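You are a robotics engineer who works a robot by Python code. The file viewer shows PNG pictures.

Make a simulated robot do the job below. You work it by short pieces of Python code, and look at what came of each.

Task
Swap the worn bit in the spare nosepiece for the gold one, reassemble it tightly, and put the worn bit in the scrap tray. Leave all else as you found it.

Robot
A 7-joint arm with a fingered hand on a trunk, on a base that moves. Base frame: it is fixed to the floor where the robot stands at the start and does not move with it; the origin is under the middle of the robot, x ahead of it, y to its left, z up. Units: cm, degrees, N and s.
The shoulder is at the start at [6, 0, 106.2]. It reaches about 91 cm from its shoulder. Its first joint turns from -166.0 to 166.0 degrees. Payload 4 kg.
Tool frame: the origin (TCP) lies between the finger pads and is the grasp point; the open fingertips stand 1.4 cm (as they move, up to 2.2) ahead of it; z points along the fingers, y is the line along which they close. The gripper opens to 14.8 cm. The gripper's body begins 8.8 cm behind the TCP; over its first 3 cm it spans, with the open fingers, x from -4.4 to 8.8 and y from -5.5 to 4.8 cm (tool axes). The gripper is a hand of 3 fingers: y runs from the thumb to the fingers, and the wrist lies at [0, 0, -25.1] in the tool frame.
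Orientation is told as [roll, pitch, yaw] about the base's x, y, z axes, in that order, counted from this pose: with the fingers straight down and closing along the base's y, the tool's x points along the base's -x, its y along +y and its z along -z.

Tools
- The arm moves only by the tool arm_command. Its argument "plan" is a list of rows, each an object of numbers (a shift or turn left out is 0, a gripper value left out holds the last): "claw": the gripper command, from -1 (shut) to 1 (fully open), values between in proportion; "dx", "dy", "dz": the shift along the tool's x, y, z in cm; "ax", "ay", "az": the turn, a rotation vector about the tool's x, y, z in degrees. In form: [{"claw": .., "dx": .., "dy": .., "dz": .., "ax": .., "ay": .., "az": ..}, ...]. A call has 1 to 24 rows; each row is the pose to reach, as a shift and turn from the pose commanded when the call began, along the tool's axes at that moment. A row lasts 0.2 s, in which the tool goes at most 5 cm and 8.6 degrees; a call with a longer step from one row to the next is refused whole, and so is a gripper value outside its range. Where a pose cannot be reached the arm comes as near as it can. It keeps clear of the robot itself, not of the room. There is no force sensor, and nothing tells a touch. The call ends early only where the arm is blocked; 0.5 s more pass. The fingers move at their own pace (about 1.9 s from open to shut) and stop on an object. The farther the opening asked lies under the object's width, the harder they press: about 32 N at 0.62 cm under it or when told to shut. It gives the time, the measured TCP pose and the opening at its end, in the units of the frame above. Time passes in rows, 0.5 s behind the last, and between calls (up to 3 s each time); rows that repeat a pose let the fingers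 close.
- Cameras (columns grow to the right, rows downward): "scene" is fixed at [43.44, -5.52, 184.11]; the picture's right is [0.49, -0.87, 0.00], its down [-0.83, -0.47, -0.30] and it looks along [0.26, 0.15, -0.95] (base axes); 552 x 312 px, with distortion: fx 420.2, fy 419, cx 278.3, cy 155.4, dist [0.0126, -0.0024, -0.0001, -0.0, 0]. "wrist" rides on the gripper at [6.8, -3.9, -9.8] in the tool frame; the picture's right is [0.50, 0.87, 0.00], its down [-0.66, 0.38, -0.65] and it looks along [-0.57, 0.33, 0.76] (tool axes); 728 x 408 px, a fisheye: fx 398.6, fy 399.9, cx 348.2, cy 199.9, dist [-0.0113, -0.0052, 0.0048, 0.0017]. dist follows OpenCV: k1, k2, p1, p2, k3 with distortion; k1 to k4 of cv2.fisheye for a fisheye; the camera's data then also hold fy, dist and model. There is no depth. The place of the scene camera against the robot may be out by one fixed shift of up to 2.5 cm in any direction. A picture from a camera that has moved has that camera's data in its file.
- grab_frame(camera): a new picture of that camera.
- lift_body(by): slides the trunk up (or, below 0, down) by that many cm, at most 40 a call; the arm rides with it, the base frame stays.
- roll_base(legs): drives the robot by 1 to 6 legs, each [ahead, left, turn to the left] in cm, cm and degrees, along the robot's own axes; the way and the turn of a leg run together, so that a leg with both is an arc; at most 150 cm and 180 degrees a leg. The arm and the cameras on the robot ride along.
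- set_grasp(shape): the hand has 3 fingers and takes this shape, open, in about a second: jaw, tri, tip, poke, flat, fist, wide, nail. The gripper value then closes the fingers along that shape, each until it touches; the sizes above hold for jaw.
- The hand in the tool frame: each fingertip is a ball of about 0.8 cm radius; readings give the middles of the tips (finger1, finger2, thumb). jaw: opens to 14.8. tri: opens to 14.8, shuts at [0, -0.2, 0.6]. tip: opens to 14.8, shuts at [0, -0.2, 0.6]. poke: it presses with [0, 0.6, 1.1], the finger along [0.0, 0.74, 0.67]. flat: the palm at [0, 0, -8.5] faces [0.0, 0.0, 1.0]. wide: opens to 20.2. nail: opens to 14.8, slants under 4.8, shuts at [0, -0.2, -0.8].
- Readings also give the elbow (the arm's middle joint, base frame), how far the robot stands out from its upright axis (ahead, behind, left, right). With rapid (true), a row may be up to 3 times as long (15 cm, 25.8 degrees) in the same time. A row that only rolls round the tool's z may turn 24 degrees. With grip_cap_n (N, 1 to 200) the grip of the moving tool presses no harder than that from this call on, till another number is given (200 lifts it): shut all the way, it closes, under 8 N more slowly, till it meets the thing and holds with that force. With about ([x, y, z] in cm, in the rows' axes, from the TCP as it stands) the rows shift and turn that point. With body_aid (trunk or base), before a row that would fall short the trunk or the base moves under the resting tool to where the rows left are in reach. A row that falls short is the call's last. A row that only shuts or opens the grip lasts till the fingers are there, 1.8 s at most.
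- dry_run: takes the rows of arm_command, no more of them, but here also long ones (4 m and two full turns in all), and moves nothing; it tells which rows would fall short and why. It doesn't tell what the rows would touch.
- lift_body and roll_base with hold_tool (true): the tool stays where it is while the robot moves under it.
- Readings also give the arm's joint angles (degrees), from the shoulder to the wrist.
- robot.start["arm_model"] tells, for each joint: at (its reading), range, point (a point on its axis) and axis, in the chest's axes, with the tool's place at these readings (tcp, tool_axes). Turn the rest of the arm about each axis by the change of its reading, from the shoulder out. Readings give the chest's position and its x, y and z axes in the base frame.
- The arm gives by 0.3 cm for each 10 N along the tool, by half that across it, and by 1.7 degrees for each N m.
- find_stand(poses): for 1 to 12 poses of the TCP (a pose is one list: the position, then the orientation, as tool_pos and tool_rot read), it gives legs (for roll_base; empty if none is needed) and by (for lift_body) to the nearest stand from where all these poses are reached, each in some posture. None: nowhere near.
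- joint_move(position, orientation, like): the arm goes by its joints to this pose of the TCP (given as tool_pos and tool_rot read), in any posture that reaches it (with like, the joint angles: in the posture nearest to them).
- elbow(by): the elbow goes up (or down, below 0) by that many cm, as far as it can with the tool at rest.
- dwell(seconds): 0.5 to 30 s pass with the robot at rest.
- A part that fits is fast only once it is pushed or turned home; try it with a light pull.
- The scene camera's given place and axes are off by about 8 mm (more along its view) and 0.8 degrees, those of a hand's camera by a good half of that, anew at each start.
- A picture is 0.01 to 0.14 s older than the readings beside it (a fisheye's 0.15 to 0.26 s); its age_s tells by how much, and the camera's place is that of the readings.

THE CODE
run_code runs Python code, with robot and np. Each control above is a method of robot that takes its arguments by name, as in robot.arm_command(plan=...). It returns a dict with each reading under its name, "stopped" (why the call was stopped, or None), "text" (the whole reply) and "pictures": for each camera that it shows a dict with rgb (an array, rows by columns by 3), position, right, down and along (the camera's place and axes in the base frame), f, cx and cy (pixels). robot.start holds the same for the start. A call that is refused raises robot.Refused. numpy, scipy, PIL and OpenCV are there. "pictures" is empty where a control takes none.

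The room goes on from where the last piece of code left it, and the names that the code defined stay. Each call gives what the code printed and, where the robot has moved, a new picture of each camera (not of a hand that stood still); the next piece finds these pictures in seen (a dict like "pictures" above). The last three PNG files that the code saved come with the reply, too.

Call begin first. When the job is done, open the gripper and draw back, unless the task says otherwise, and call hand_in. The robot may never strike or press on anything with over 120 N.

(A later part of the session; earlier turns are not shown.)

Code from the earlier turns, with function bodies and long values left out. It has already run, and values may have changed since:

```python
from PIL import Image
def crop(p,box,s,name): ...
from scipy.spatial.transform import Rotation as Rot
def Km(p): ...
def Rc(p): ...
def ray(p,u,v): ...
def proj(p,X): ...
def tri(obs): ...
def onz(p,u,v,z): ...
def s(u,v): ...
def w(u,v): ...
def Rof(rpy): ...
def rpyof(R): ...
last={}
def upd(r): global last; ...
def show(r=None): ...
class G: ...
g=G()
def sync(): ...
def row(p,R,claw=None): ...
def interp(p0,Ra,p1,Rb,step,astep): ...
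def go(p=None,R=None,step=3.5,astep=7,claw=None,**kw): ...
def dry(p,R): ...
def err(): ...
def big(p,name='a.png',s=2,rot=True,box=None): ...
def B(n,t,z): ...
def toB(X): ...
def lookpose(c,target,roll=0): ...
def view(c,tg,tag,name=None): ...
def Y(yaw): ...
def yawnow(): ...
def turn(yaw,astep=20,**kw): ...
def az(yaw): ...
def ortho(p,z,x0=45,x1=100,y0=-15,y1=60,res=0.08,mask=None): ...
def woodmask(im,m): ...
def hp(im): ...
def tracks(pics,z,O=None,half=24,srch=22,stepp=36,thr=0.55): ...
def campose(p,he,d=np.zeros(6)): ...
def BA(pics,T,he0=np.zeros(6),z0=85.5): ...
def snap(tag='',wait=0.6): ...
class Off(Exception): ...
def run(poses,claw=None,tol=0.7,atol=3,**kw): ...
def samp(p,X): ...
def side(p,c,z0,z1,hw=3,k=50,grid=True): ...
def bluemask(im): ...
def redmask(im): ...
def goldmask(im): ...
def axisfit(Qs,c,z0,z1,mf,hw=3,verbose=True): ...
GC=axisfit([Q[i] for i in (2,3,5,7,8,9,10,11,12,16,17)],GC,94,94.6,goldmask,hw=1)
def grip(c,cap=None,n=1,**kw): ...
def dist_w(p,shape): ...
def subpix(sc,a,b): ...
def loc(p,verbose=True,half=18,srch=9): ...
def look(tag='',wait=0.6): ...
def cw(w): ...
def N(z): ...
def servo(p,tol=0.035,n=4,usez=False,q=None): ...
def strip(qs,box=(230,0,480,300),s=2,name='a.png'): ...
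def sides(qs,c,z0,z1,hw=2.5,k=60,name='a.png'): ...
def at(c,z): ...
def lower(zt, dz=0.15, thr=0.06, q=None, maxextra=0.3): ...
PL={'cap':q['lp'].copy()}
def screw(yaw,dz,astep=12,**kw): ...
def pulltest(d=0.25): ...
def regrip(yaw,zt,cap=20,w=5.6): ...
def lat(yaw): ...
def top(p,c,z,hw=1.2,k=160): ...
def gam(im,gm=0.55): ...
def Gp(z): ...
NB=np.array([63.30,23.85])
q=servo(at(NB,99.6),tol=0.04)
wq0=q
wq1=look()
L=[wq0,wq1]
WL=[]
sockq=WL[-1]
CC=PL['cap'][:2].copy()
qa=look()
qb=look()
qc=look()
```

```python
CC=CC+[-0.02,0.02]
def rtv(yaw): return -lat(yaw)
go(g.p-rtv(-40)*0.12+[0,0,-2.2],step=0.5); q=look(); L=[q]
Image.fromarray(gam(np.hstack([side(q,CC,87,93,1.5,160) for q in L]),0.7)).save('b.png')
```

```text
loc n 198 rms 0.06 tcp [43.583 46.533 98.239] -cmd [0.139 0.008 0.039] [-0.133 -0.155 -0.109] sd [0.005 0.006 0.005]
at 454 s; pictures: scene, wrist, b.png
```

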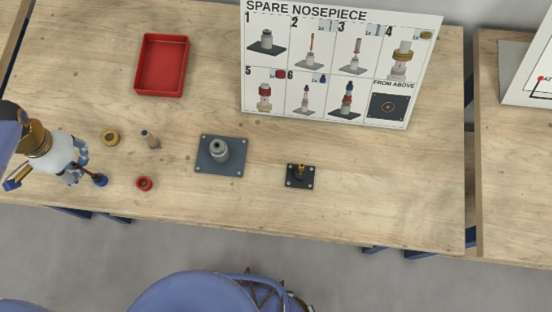

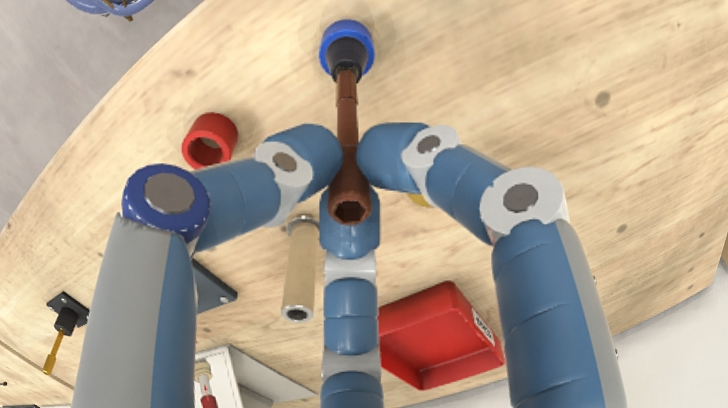

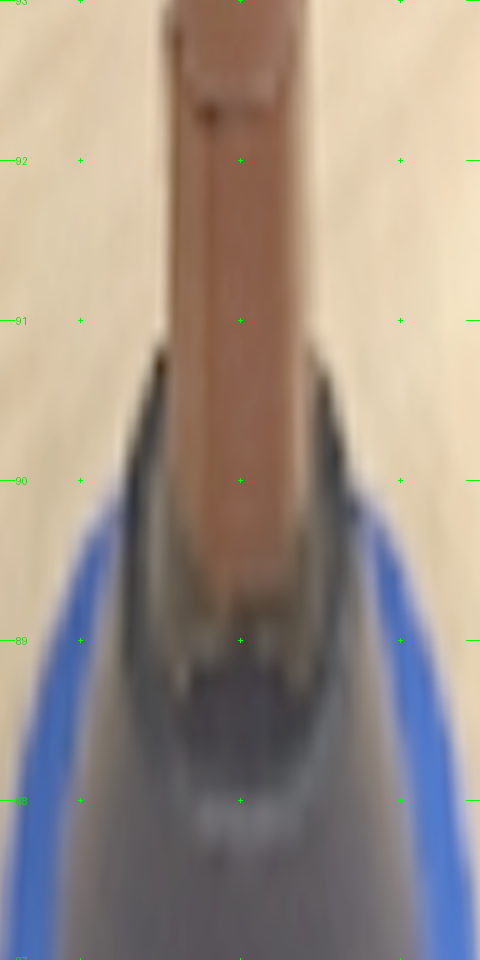

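```python
go(g.p-az(-40)*0.08+[0,0,-0.2],step=0.2); q=look(); L=[q]
def sink(steps,thr=0.17,b=None):
    L=[]; 
    for d in steps:
        go(g.p-[0,0,d],step=0.2); q=look(); L.append(q); e=q['lp'][2]-g.p[2]
        if e-b>thr: print('RESIST',e-b); break
    return L
L+=sink([0.3,0.3,0.4],b=0.05)
Image.fromarray(gam(np.hstack([side(q,CC,85,93,1.7,100) for q in L]),0.7)).save('b.png')
```

```text
loc n 202 rms 0.06 tcp [43.575 46.56  98.083] -cmd [0.21  0.021 0.083] [-0.128 -0.157 -0.103] sd [0.005 0.006 0.005]
loc n 201 rms 0.05 tcp [43.572 46.603 97.931] -cmd [0.207 0.065 0.231] [-0.064 -0.196 -0.102] sd [0.005 0.006 0.005]
RESIST 0.18110992497910844
at 456 s; pictures: scene, wrist, b.png
```

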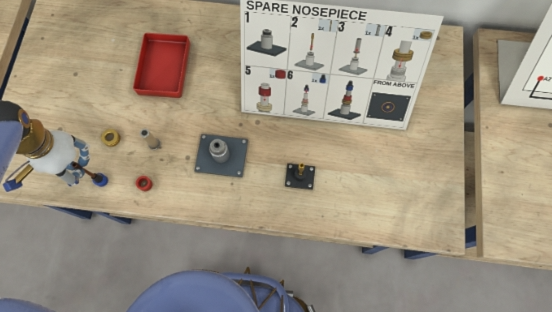

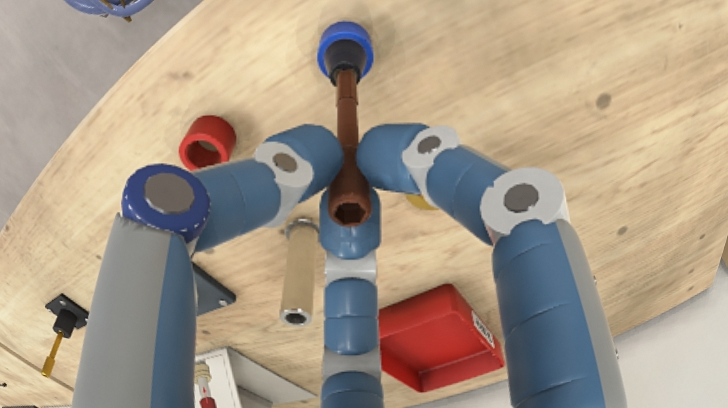

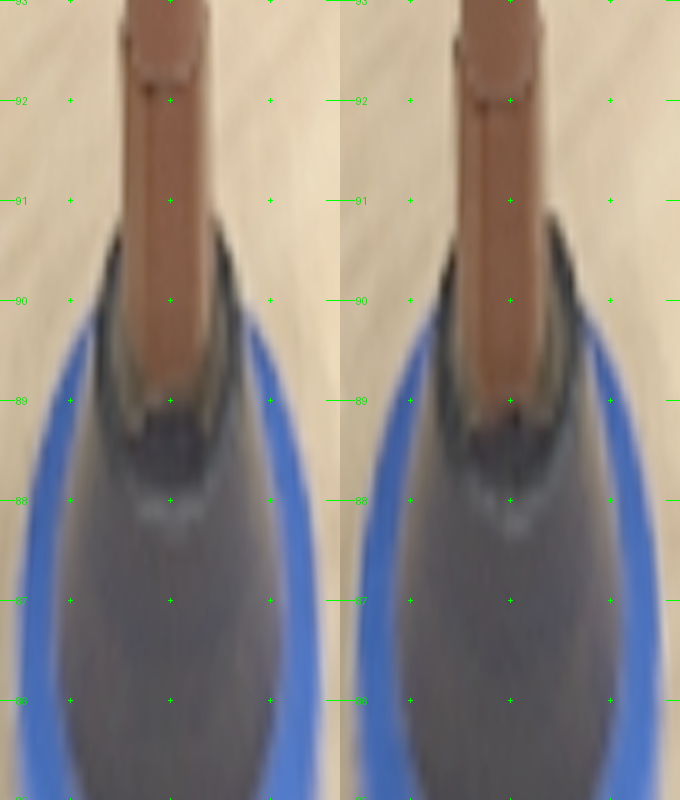

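```python
go(g.p+[0,0,0.4],step=0.2); q=servo(at(CC,0)+rtv(-40)*(-0.10),tol=0.03,n=5); L=[q]
Image.fromarray(gam(np.hstack([side(q,CC,87,93,1.5,160) for q in L]),0.7)).save('b.png')
```

```text
loc n 202 rms 0.05 tcp [43.535 46.577 98.159] -cmd [0.171 0.039 0.059] [-0.136 -0.158 -0.106] sd [0.005 0.006 0.005]
loc n 203 rms 0.05 tcp [43.579 46.509 98.122] -cmd [0.2   0.052 0.022] [-0.127 -0.163 -0.102] sd [0.005 0.006 0.005]
loc n 203 rms 0.05 tcp [43.58  46.508 98.12 ] -cmd [0.23  0.066 0.02 ] [-0.13  -0.161 -0.101] sd [0.005 0.006 0.005]
loc n 203 rms 0.05 tcp [43.492 46.479 98.178] -cmd [0.172 0.05  0.078] [-0.129 -0.168 -0.106] sd [0.005 0.006 0.005]
loc n 202 rms 0.05 tcp [43.491 46.482 98.179] -cmd [0.113 0.036 0.079] [-0.131 -0.16  -0.106] sd [0.005 0.006 0.005]
at 462 s; pictures: scene, wrist, b.png
```

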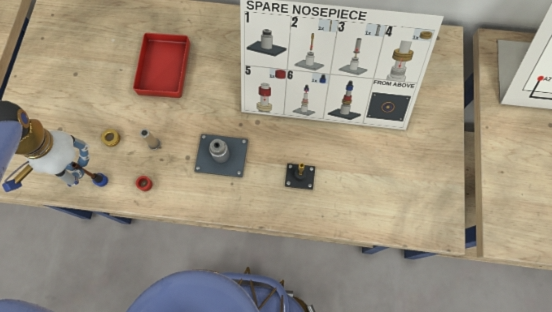

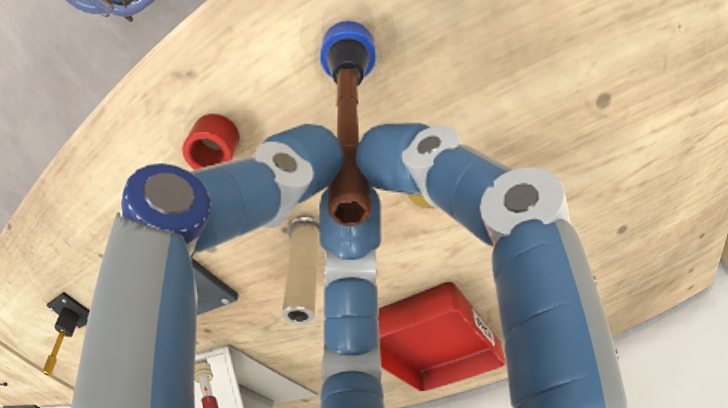

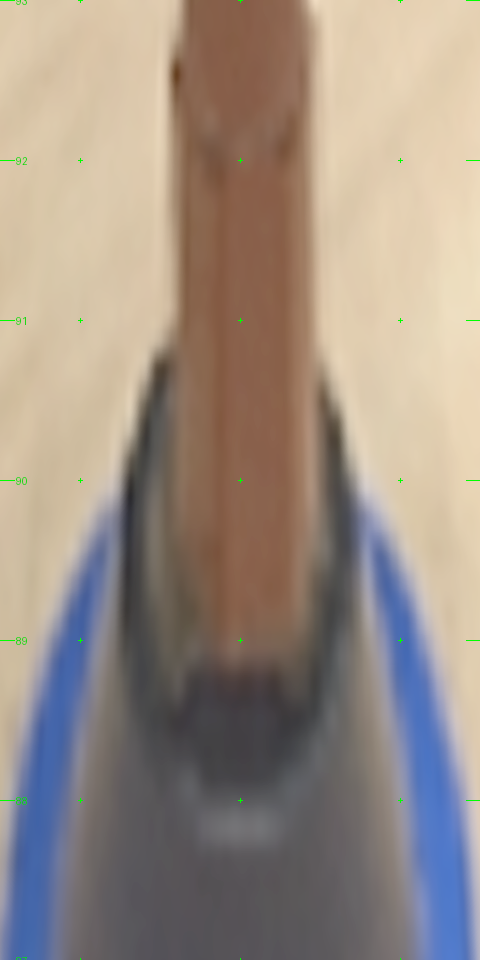

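```python
L=sink([0.2,0.2,0.2,0.3],b=0.05)
Image.fromarray(gam(np.hstack([side(q,CC,85,93,1.7,100) for q in L]),0.7)).save('b.png')
```

```text
loc n 197 rms 0.05 tcp [43.524 46.44  97.971] -cmd [ 0.147 -0.006  0.071] [-0.114 -0.163 -0.101] sd [0.005 0.006 0.005]
loc n 200 rms 0.05 tcp [43.522 46.468 97.926] -cmd [0.145 0.022 0.226] [-0.067 -0.202 -0.111] sd [0.005 0.006 0.005]
RESIST 0.17557516016756552
at 464 s; pictures: scene, wrist, b.png
```

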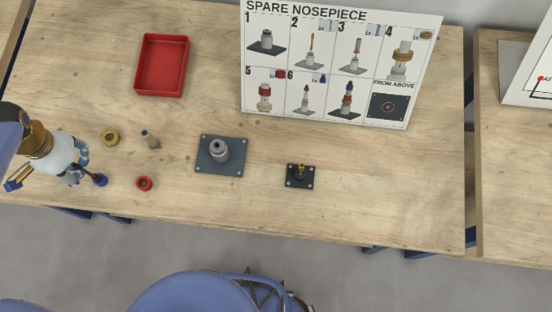

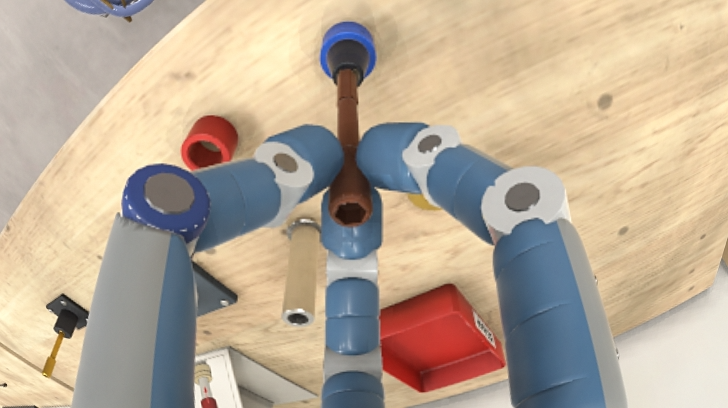

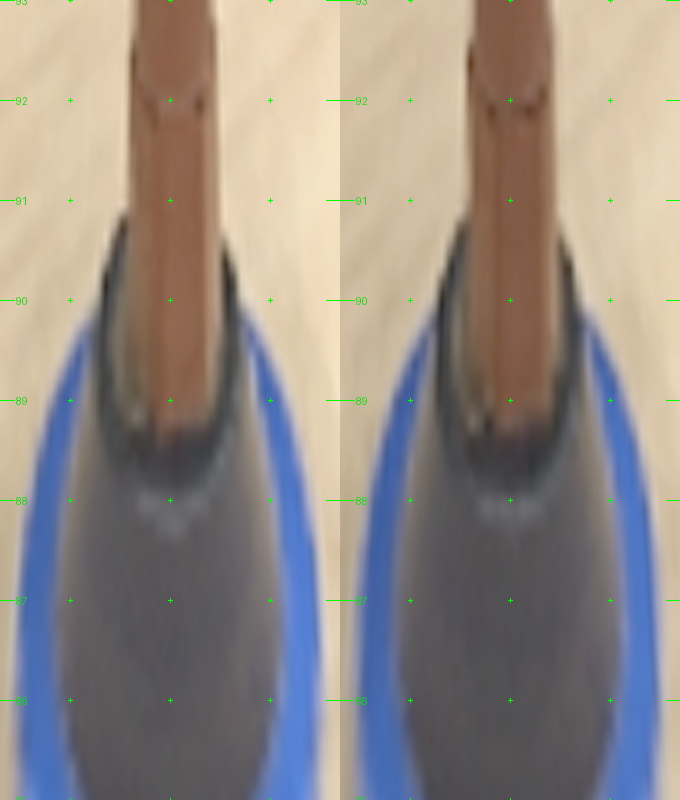

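```python
go(g.p+[0,0,1],step=0.3); go(at(g.p,107),step=1.5); qcap=look()
WS=B(60,-37,0)
go(B(57,-3,107),step=1.5); go(at(WS,107),step=1.5); go(at(WS,94.2),step=1.5); q=look()
Image.fromarray(gam(np.hstack([side(q,q['lp'],84,96.5,1.8,100)]),0.7)).save('b.png')
```

```text
loc n 193 rms 0.05 tcp [ 43.543  46.359 107.145] -cmd [ 0.165 -0.087  0.145] [-0.095 -0.179 -0.098] sd [0.01  0.011 0.008]
loc n 56 rms 0.08 tcp [ 69.645 -10.887  94.285] -cmd [-0.005 -0.029  0.085] [-0.14  -0.193 -0.171] sd [0.008 0.008 0.012]
at 480 s; pictures: scene, wrist, b.png
```

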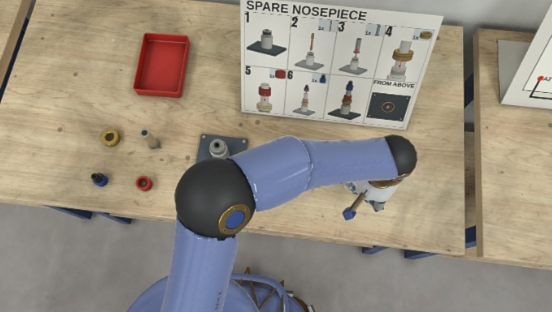

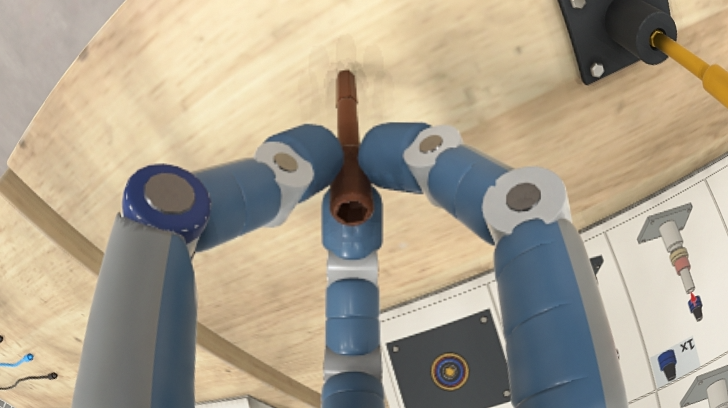

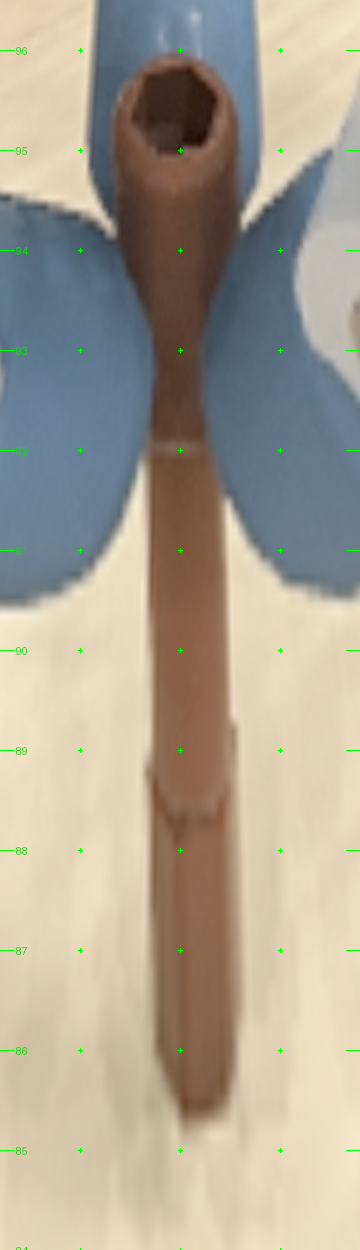

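```python
def tiltby(delta,Lb=9.3):
    w_=np.array([delta[1],-delta[0],0])/Lb; return Rot.from_rotvec(w_).as_matrix()@g.R
go(R=tiltby(-0.23*rtv(-40)-0.1*az(-40))); q=look(); L=[q]
go(g.p+[0,0,93.55-q['lp'][2]],step=0.3); q=lower(93.35,dz=0.08,thr=0.06); L.append(q)
Image.fromarray(gam(np.hstack([side(q,q['lp'],83.5,96,1.8,100) for q in L]),0.7)).save('b.png')
```

```text
loc n 58 rms 0.08 tcp [ 69.648 -10.875  94.357] -cmd [-0.002 -0.017  0.157] [-0.322  0.178 -0.165] sd [0.008 0.008 0.012]
loc n 57 rms 0.07 tcp [ 69.693 -10.976  93.547] -cmd [ 0.043 -0.118  0.154] [-0.33   0.191 -0.147] sd [0.008 0.008 0.014]
loc n 58 rms 0.08 tcp [ 69.701 -10.974  93.513] -cmd [ 0.052 -0.116  0.201] [-0.328  0.166 -0.152] sd [0.007 0.007 0.012]
loc n 62 rms 0.09 tcp [ 69.708 -10.974  93.377] -cmd [ 0.058 -0.116  0.145] [-0.322  0.167 -0.154] sd [0.007 0.007 0.011]
loc n 62 rms 0.08 tcp [ 69.717 -10.974  93.337] -cmd [ 0.067 -0.116  0.184] [-0.32   0.159 -0.156] sd [0.007 0.007 0.01 ]
loc n 57 rms 0.09 tcp [ 69.727 -10.981  93.272] -cmd [ 0.077 -0.123  0.199] [-0.311  0.134 -0.137] sd [0.008 0.007 0.012]
loc n 59 rms 0.08 tcp [ 69.713 -10.976  93.276] -cmd [ 0.063 -0.118  0.283] [-0.332  0.144 -0.141] sd [0.007 0.007 0.011]
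touch at 93.27561424143093 0.1286417714832595
at 488 s; pictures: scene, wrist, b.png
```

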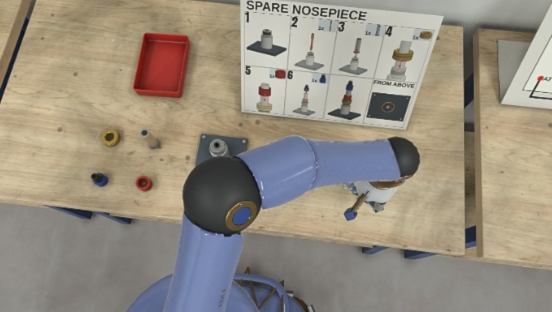

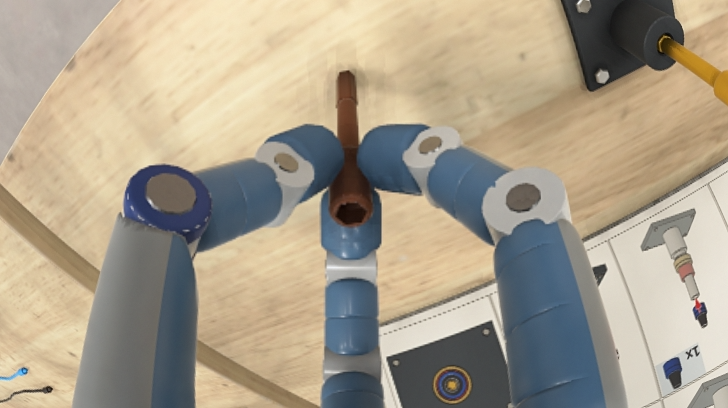

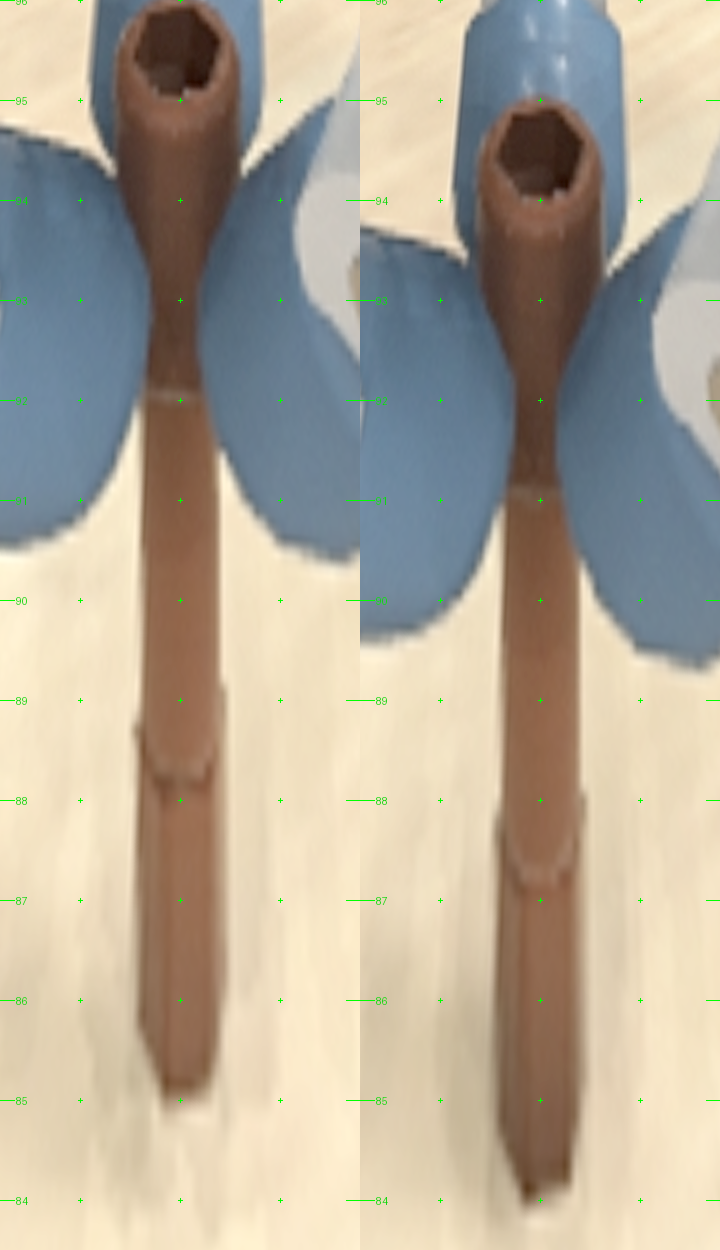

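```python
go(g.p+[0,0,0.06]); grip(-1,cap=5,n=3); grip(-1,cap=1,n=3); qa=look(); print(last['width'])
grip(cw(1.9),n=3); qb=look(wait=1); print(last['width']); qc=look(wait=2)
Image.fromarray(gam(np.hstack([side(q,qa['lp'],83.5,96,1.8,100) for q in (qa,qb,qc)]),0.7)).save('b.png')
```

```text
loc n 60 rms 0.09 tcp [ 69.72  -10.969  93.233] -cmd [ 0.071 -0.111  0.18 ] [-0.315  0.161 -0.149] sd [0.007 0.007 0.011]
1.12
loc n 56 rms 0.07 tcp [ 69.732 -10.969  93.198] -cmd [ 0.082 -0.111  0.145] [-0.317  0.162 -0.146] sd [0.007 0.007 0.011]
1.9
loc n 55 rms 0.06 tcp [ 69.731 -10.969  93.197] -cmd [ 0.081 -0.111  0.144] [-0.311  0.155 -0.145] sd [0.008 0.008 0.012]
at 495 s; pictures: scene, wrist, b.png
```

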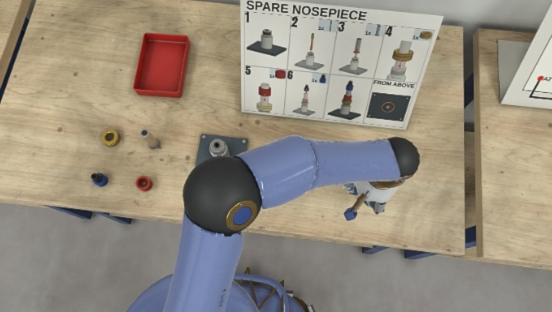

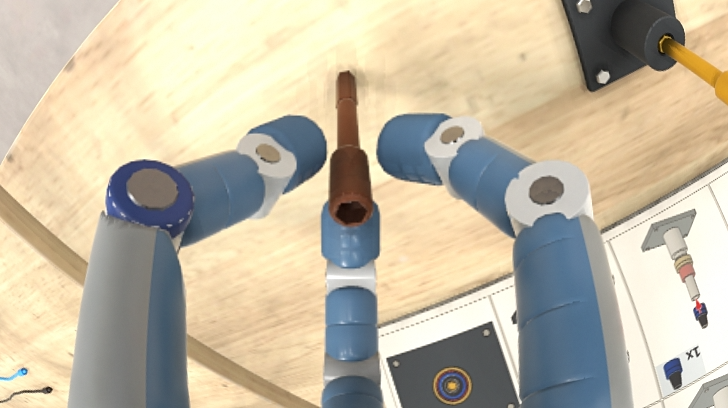

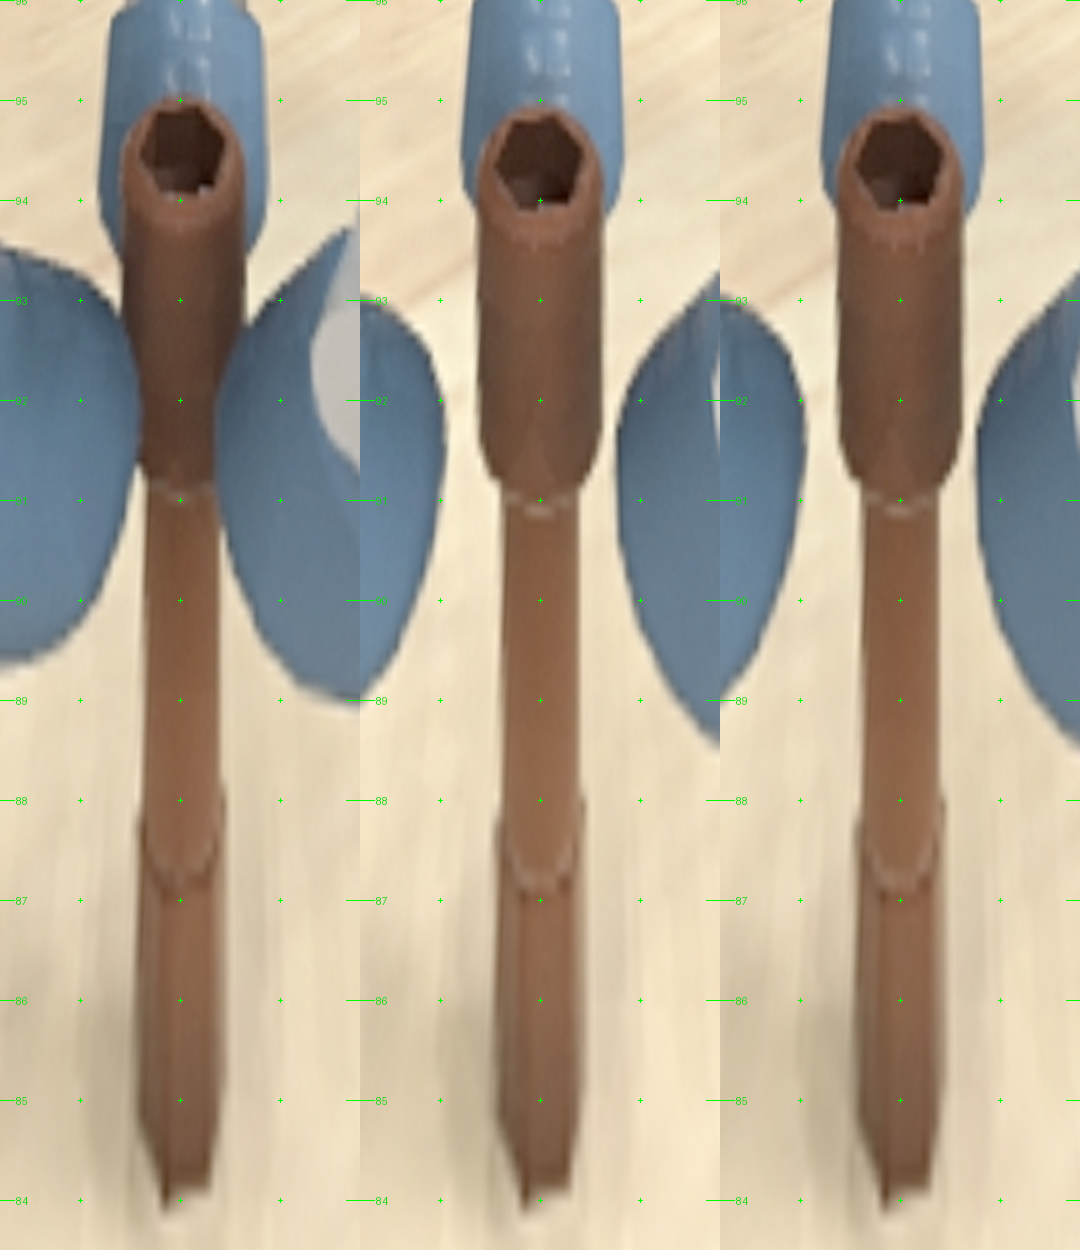

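```python
PL['worn']=qa['lp'].copy()
grip(cw(4.0),cap=15); go(g.p+[0,0,4],step=0.8); qw=look(); go(at(g.p,103),Y(-40),step=1.5)
GB2=GC+[0.015,0.0]
go(at(GB2,103)+[-0.1,0.05,0]); go(at(g.p,93.6),step=1.5); q=servo(at(GB2,93.7),tol=0.04,n=5); gq0=q
grip(cw(1.8)); grip(-1,cap=15); gq1=look(); print(last['width'],last['fingertips'])
go(g.p+[0,0,1.0],step=0.25); gq2=look()
Image.fromarray(gam(np.hstack([side(q,GB2,85,97.5,1.8,90) for q in (gq0,gq1,gq2)]+[side(qw,PL['worn'],85,97.5,1.8,90)]),0.8)).save('b.png')
```

```text
loc n 56 rms 0.09 tcp [ 69.699 -10.981  97.195] -cmd [ 0.05  -0.123  0.143] [-0.33   0.151 -0.153] sd [0.014 0.012 0.016]
loc n 110 rms 0.10 tcp [67.954  4.072 93.741] -cmd [ 0.153 -0.116  0.141] [-0.331  0.121 -0.171] sd [0.005 0.008 0.004]
loc n 107 rms 0.10 tcp [67.913  4.16  93.721] -cmd [ 0.165 -0.095  0.121] [-0.325  0.122 -0.171] sd [0.005 0.008 0.004]
loc n 95 rms 0.08 tcp [67.914  4.164 93.71 ] -cmd [ 0.166 -0.09   0.11 ] [-0.328  0.129 -0.178] sd [0.005 0.007 0.004]
1.85 [[0.86, 0.53, 0.32], [-0.92, 0.53, 0.38], [-0.03, -1.3, 0.51]]
loc n 100 rms 0.08 tcp [67.816  4.181 94.686] -cmd [ 0.067 -0.073  0.086] [-0.333  0.147 -0.187] sd [0.005 0.007 0.004]
at 509 s; pictures: scene, wrist, b.png
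```

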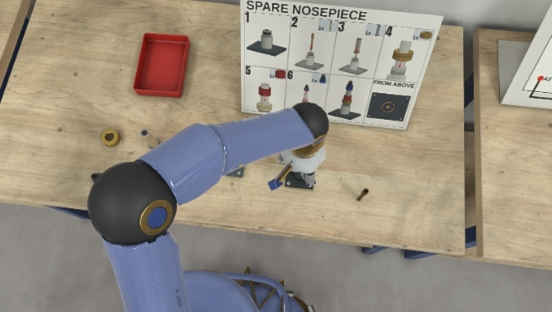

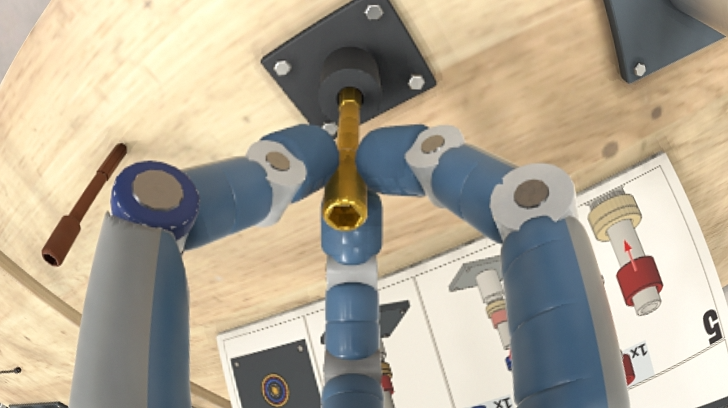

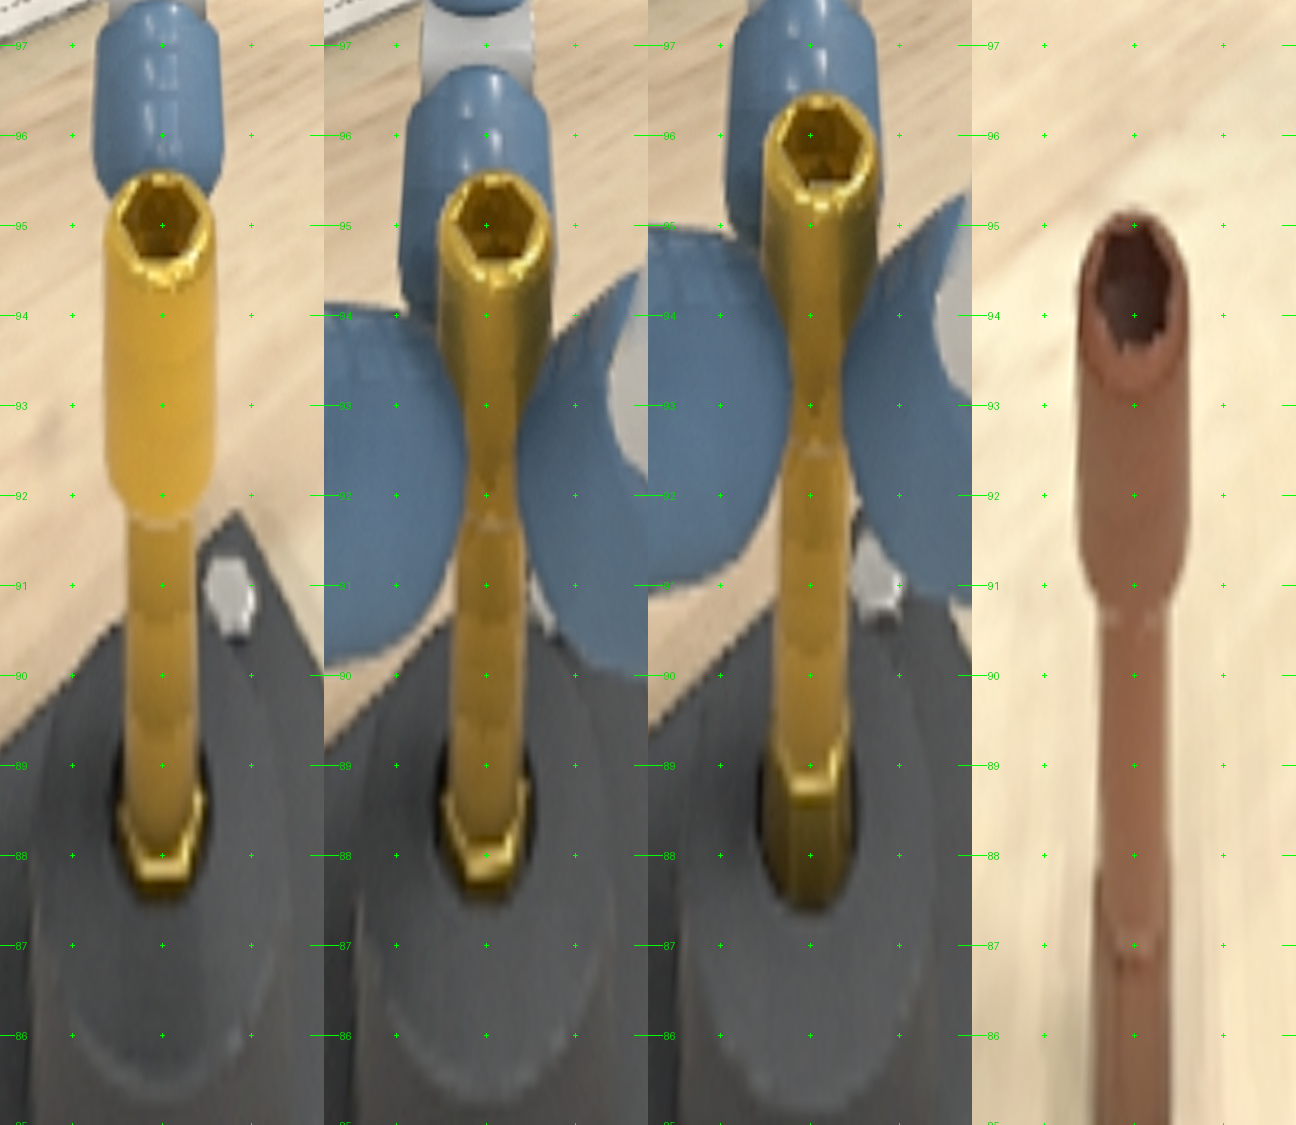

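```python
go(g.p+[0,0,3],step=0.4); qa=look(); go(at(g.p,105),step=1); go(at(NB,105)+[-0.12,0.06,0],step=1.5); go(at(g.p,103.9),step=0.6); qb=look(); print(last['width'],last['fingertips'])
Image.fromarray(gam(np.hstack([side(qa,GB2,87,100,1.8,90),side(qb,NB,93,106,1.8,90)]),0.8)).save('b.png')
Image.fromarray(gam(np.hstack([top(qb,qb['lp'],qb['lp'][2]+1.39),top(wq1,wq1['lp'],100.75),top(qb,NB,93.5),top(sockq,NB,93.5)]),0.6)).save('a.png')
```

```text
loc n 126 rms 0.08 tcp [67.792  4.152 97.686] -cmd [ 0.044 -0.103  0.086] [-0.294  0.106 -0.169] sd [0.006 0.007 0.005]
loc n 178 rms 0.05 tcp [ 63.264  23.901 104.06 ] -cmd [ 0.084 -0.009  0.16 ] [-0.284  0.116 -0.148] sd [0.01  0.008 0.005]
1.84 [[0.86, 0.53, 0.32], [-0.95, 0.49, 0.27], [-0.03, -1.3, 0.51]]
at 518 s; pictures: scene, wrist, b.png, a.png
```

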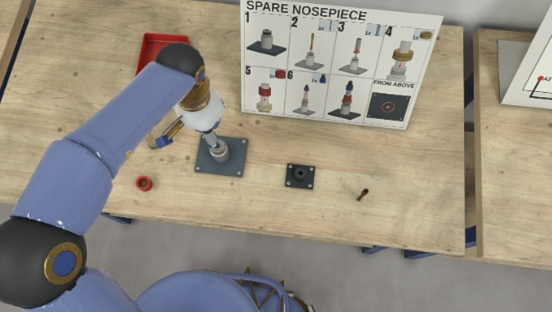

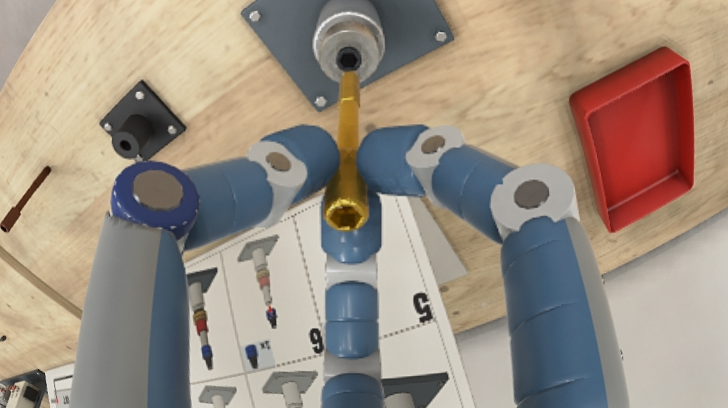

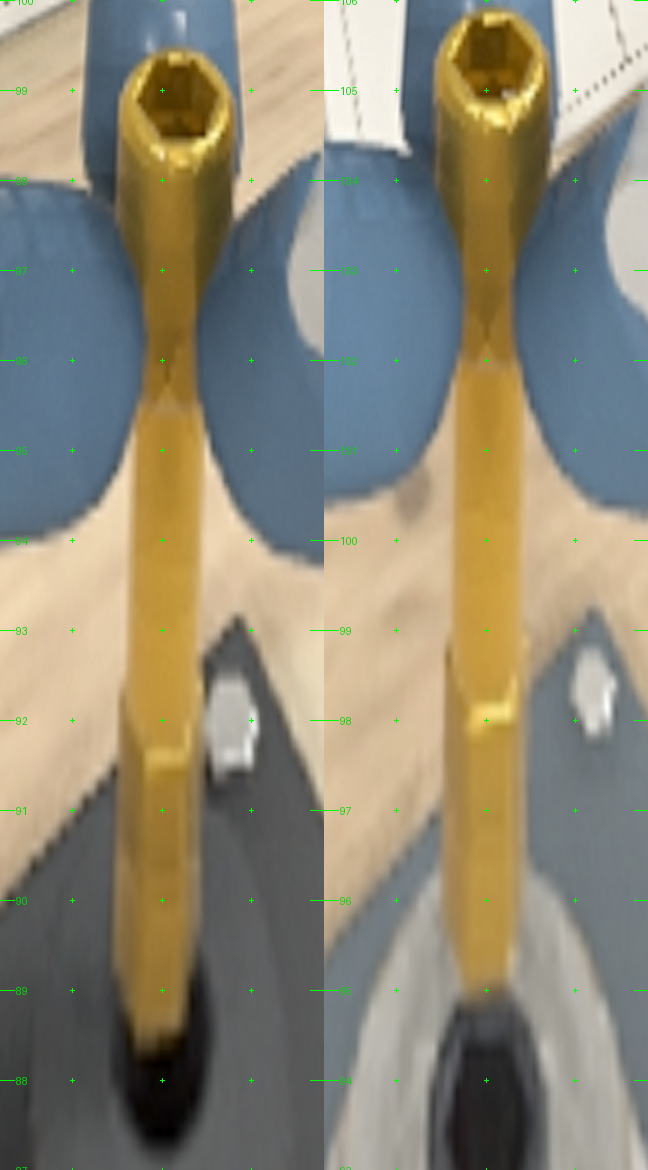

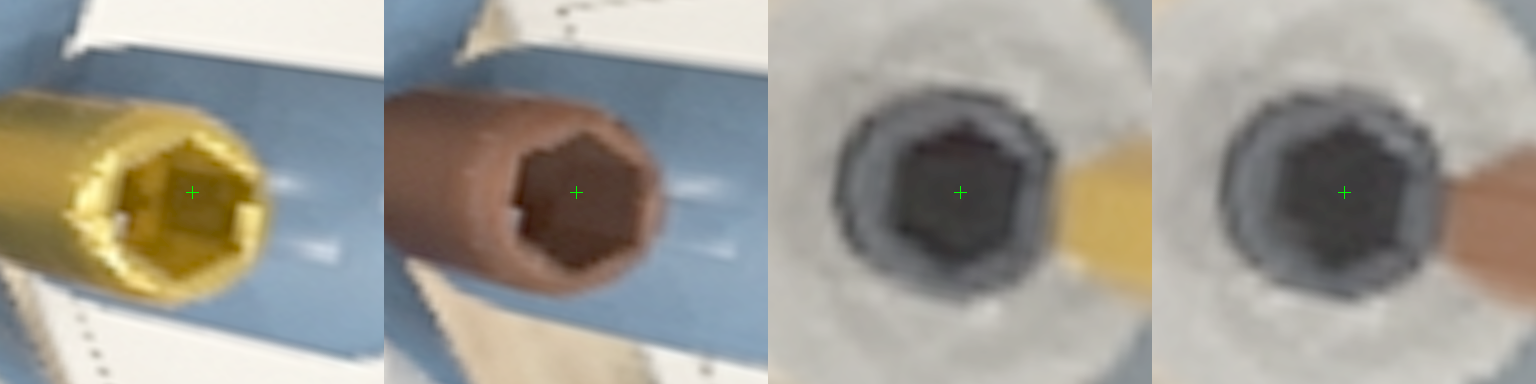

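```python
go(g.p+[0.05,-0.05,101.85-qb['lp'][2]],step=0.4); q=servo([63.33,23.835,0],tol=0.035,n=5); L=[q]
L+=sink([0.2,0.2,0.2,0.3],b=q['lp'][2]-g.p[2],thr=0.12)
Image.fromarray(gam(np.hstack([side(q,NB,91,97,1.2,125) for q in L]),0.7)).save('b.png')
```

```text
loc n 128 rms 0.05 tcp [ 63.426  23.757 101.812] -cmd [ 0.196 -0.103  0.122] [-0.267  0.123 -0.138] sd [0.009 0.009 0.007]
loc n 168 rms 0.07 tcp [ 63.282  23.816 101.778] -cmd [ 0.149 -0.122  0.088] [-0.273  0.103 -0.136] sd [0.008 0.007 0.005]
loc n 162 rms 0.06 tcp [ 63.287  23.818 101.776] -cmd [ 0.106 -0.139  0.086] [-0.278  0.107 -0.137] sd [0.008 0.008 0.005]
loc n 166 rms 0.06 tcp [ 63.286  23.816 101.778] -cmd [ 0.062 -0.158  0.089] [-0.274  0.109 -0.138] sd [0.008 0.007 0.005]
loc n 166 rms 0.06 tcp [ 63.379  23.876 101.838] -cmd [ 0.111 -0.117  0.148] [-0.272  0.11  -0.139] sd [0.008 0.007 0.005]
loc n 165 rms 0.06 tcp [ 63.394  23.908 101.614] -cmd [ 0.125 -0.085  0.124] [-0.268  0.118 -0.137] sd [0.008 0.007 0.005]
loc n 167 rms 0.06 tcp [ 63.396  23.918 101.478] -cmd [ 0.128 -0.075  0.188] [-0.286  0.125 -0.145] sd [0.008 0.007 0.005]
loc n 166 rms 0.07 tcp [ 63.4    23.936 101.327] -cmd [ 0.131 -0.057  0.237] [-0.287  0.131 -0.142] sd [0.008 0.007 0.005]
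loc n 163 rms 0.06 tcp [ 63.386  23.951 100.994] -cmd [ 0.118 -0.042  0.204] [-0.288  0.131 -0.141] sd [0.007 0.007 0.005]
at 529 s; pictures: scene, wrist, b.png
```

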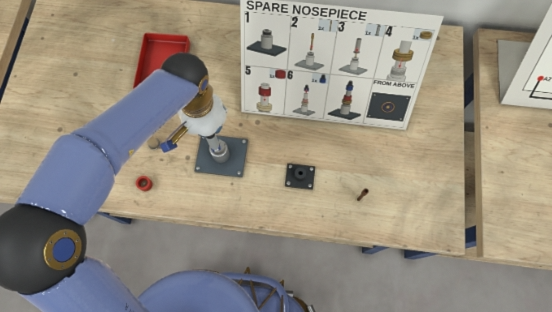

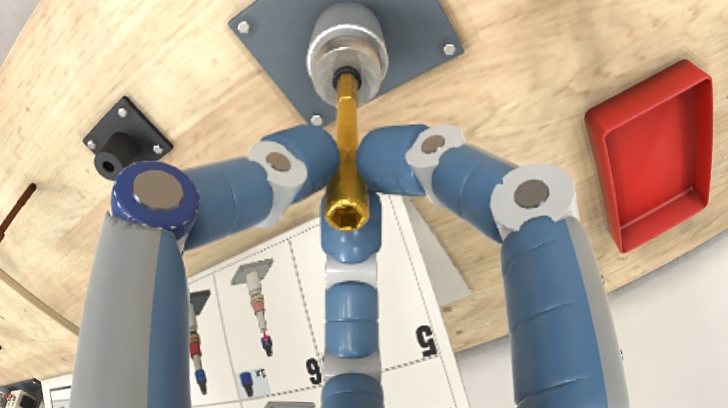

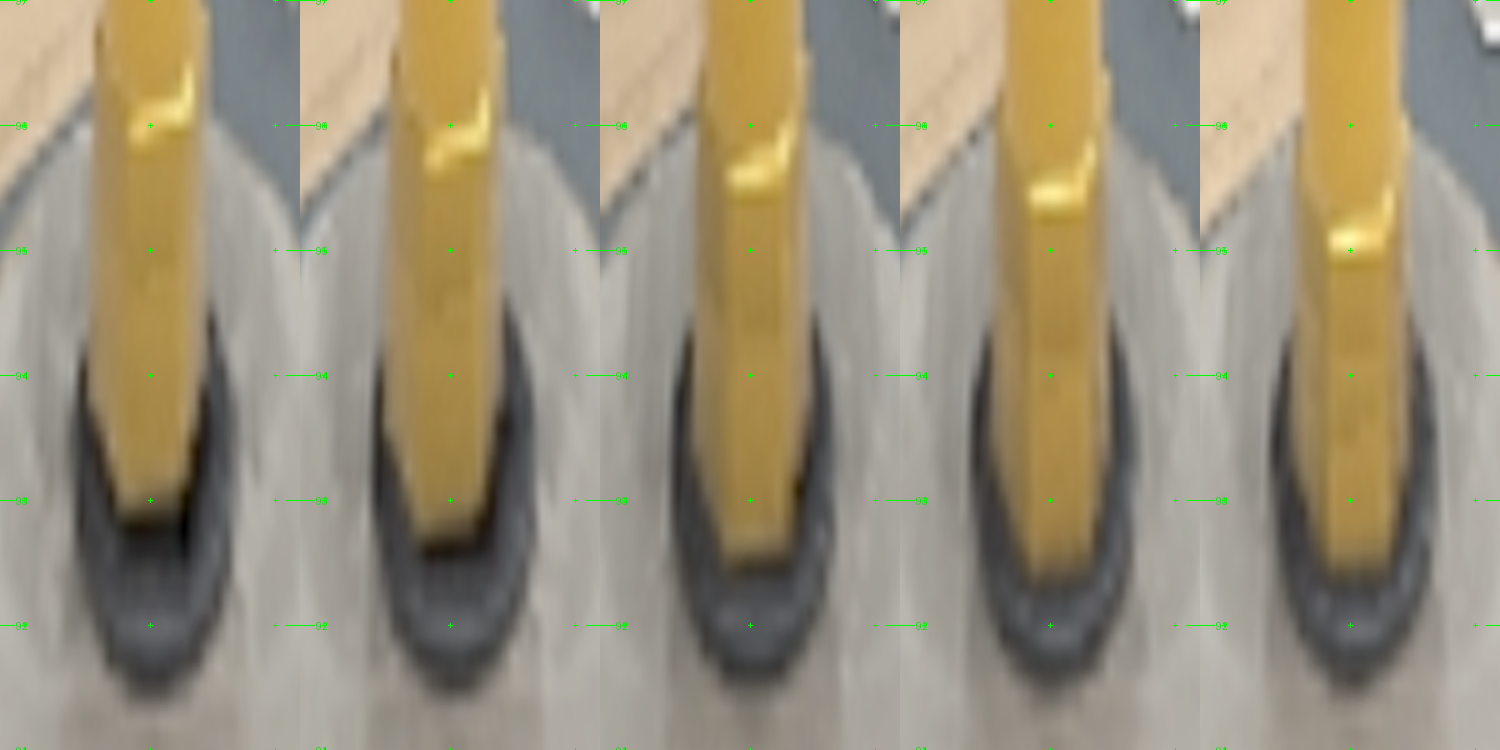

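```python
go(g.p+[-0.07,-0.1,-0.2],step=0.2)
L=sink([0.3,0.3,0.3,0.3,0.2,0.1,0.1,0.1],b=0.13,thr=0.15)
Image.fromarray(gam(np.hstack([side(q,NB,91,102.5,1.8,100) for q in [wq0]+L[-2:]]),0.7)).save('b.png')
```

```text
loc n 165 rms 0.06 tcp [ 63.366  23.885 100.357] -cmd [ 0.168 -0.008  0.068] [-0.293  0.125 -0.137] sd [0.007 0.007 0.005]
loc n 166 rms 0.06 tcp [ 63.368  23.904 100.113] -cmd [0.169 0.011 0.123] [-0.289  0.126 -0.141] sd [0.007 0.007 0.005]
loc n 165 rms 0.06 tcp [63.369 23.818 99.772] -cmd [ 0.171 -0.075  0.082] [-0.265  0.136 -0.144] sd [0.007 0.007 0.004]
loc n 165 rms 0.07 tcp [63.301 23.838 99.469] -cmd [ 0.103 -0.055  0.079] [-0.268  0.111 -0.147] sd [0.006 0.006 0.004]
loc n 159 rms 0.07 tcp [63.352 23.807 99.31 ] -cmd [ 0.153 -0.086  0.121] [-0.259  0.121 -0.163] sd [0.006 0.007 0.004]
loc n 165 rms 0.07 tcp [63.348 23.827 99.253] -cmd [ 0.15  -0.066  0.163] [-0.264  0.122 -0.156] sd [0.006 0.006 0.004]
loc n 165 rms 0.07 tcp [63.297 23.823 99.215] -cmd [ 0.098 -0.07   0.225] [-0.239  0.039 -0.161] sd [0.006 0.006 0.004]
loc n 165 rms 0.07 tcp [63.295 23.823 99.215] -cmd [ 0.097 -0.07   0.325] [-0.241  0.036 -0.165] sd [0.006 0.006 0.004]
RESIST 0.19521331840098355
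at 539 s; pictures: scene, wrist, b.png
```

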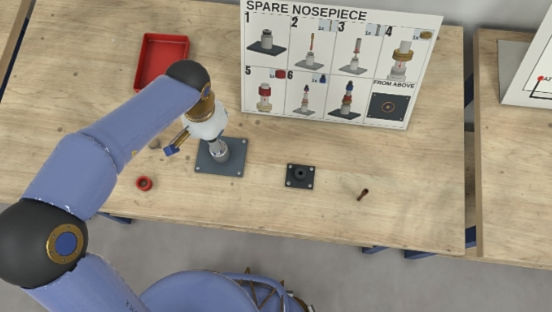

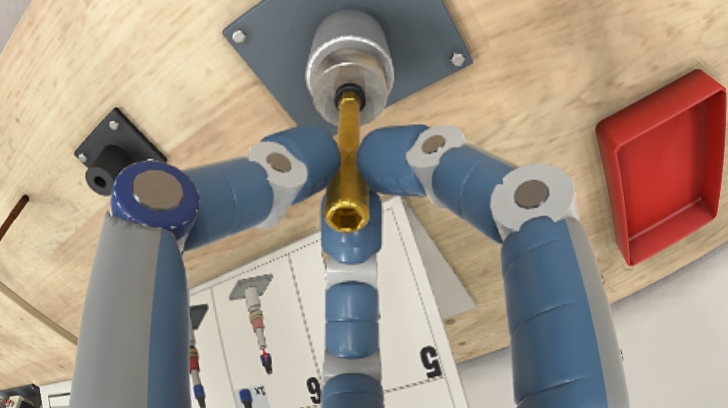

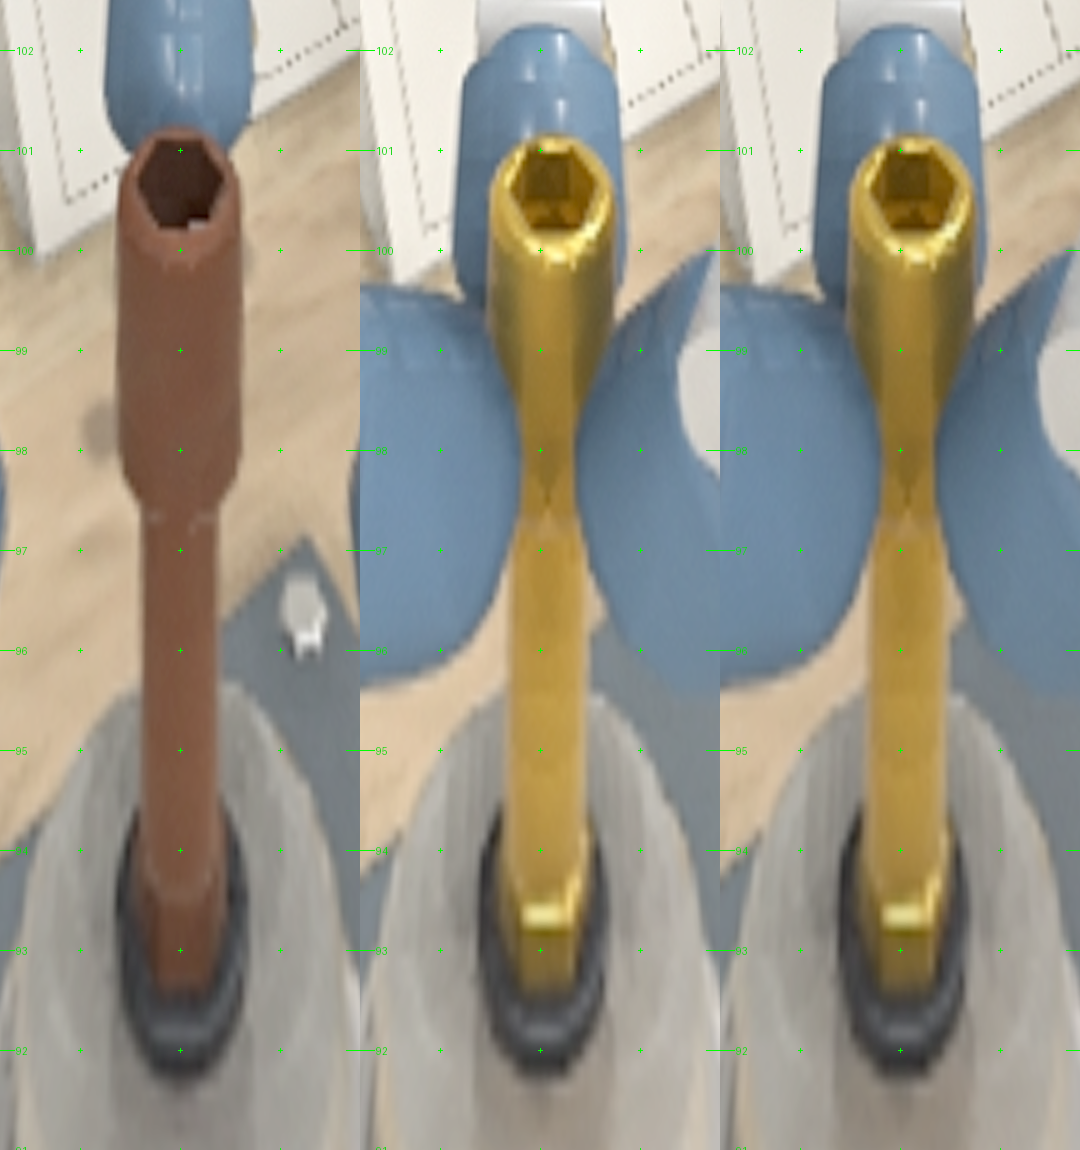

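```python
go(g.p+[0,0,0.18]); grip(-1,cap=3,n=2); grip(cw(2.2)); grip(cw(4.6),cap=15); qa=look(); turn(-130,astep=12); qb=look(); turn(-40,astep=12)
Image.fromarray(gam(np.hstack([side(q,NB,91,102.5,1.8,100) for q in [wq0,qa,qb]]),0.7)).save('b.png')
Image.fromarray(gam(np.hstack([top(q,NB,100.75) for q in [wq0,qa,qb]]),0.7)).save('a.png')
go(at(g.p,106),step=1.5)
```

```text
loc n 165 rms 0.08 tcp [63.296 23.841 99.097] -cmd [ 0.098 -0.052  0.027] [-0.293  0.111 -0.14 ] sd [0.005 0.007 0.005]
loc n 123 rms 0.08 tcp [63.351 23.897 99.237] -cmd [0.152 0.004 0.167] [-0.072  0.151  0.027] sd [0.014 0.007 0.01 ]
at 548 s; pictures: scene, wrist, b.png, a.png
```

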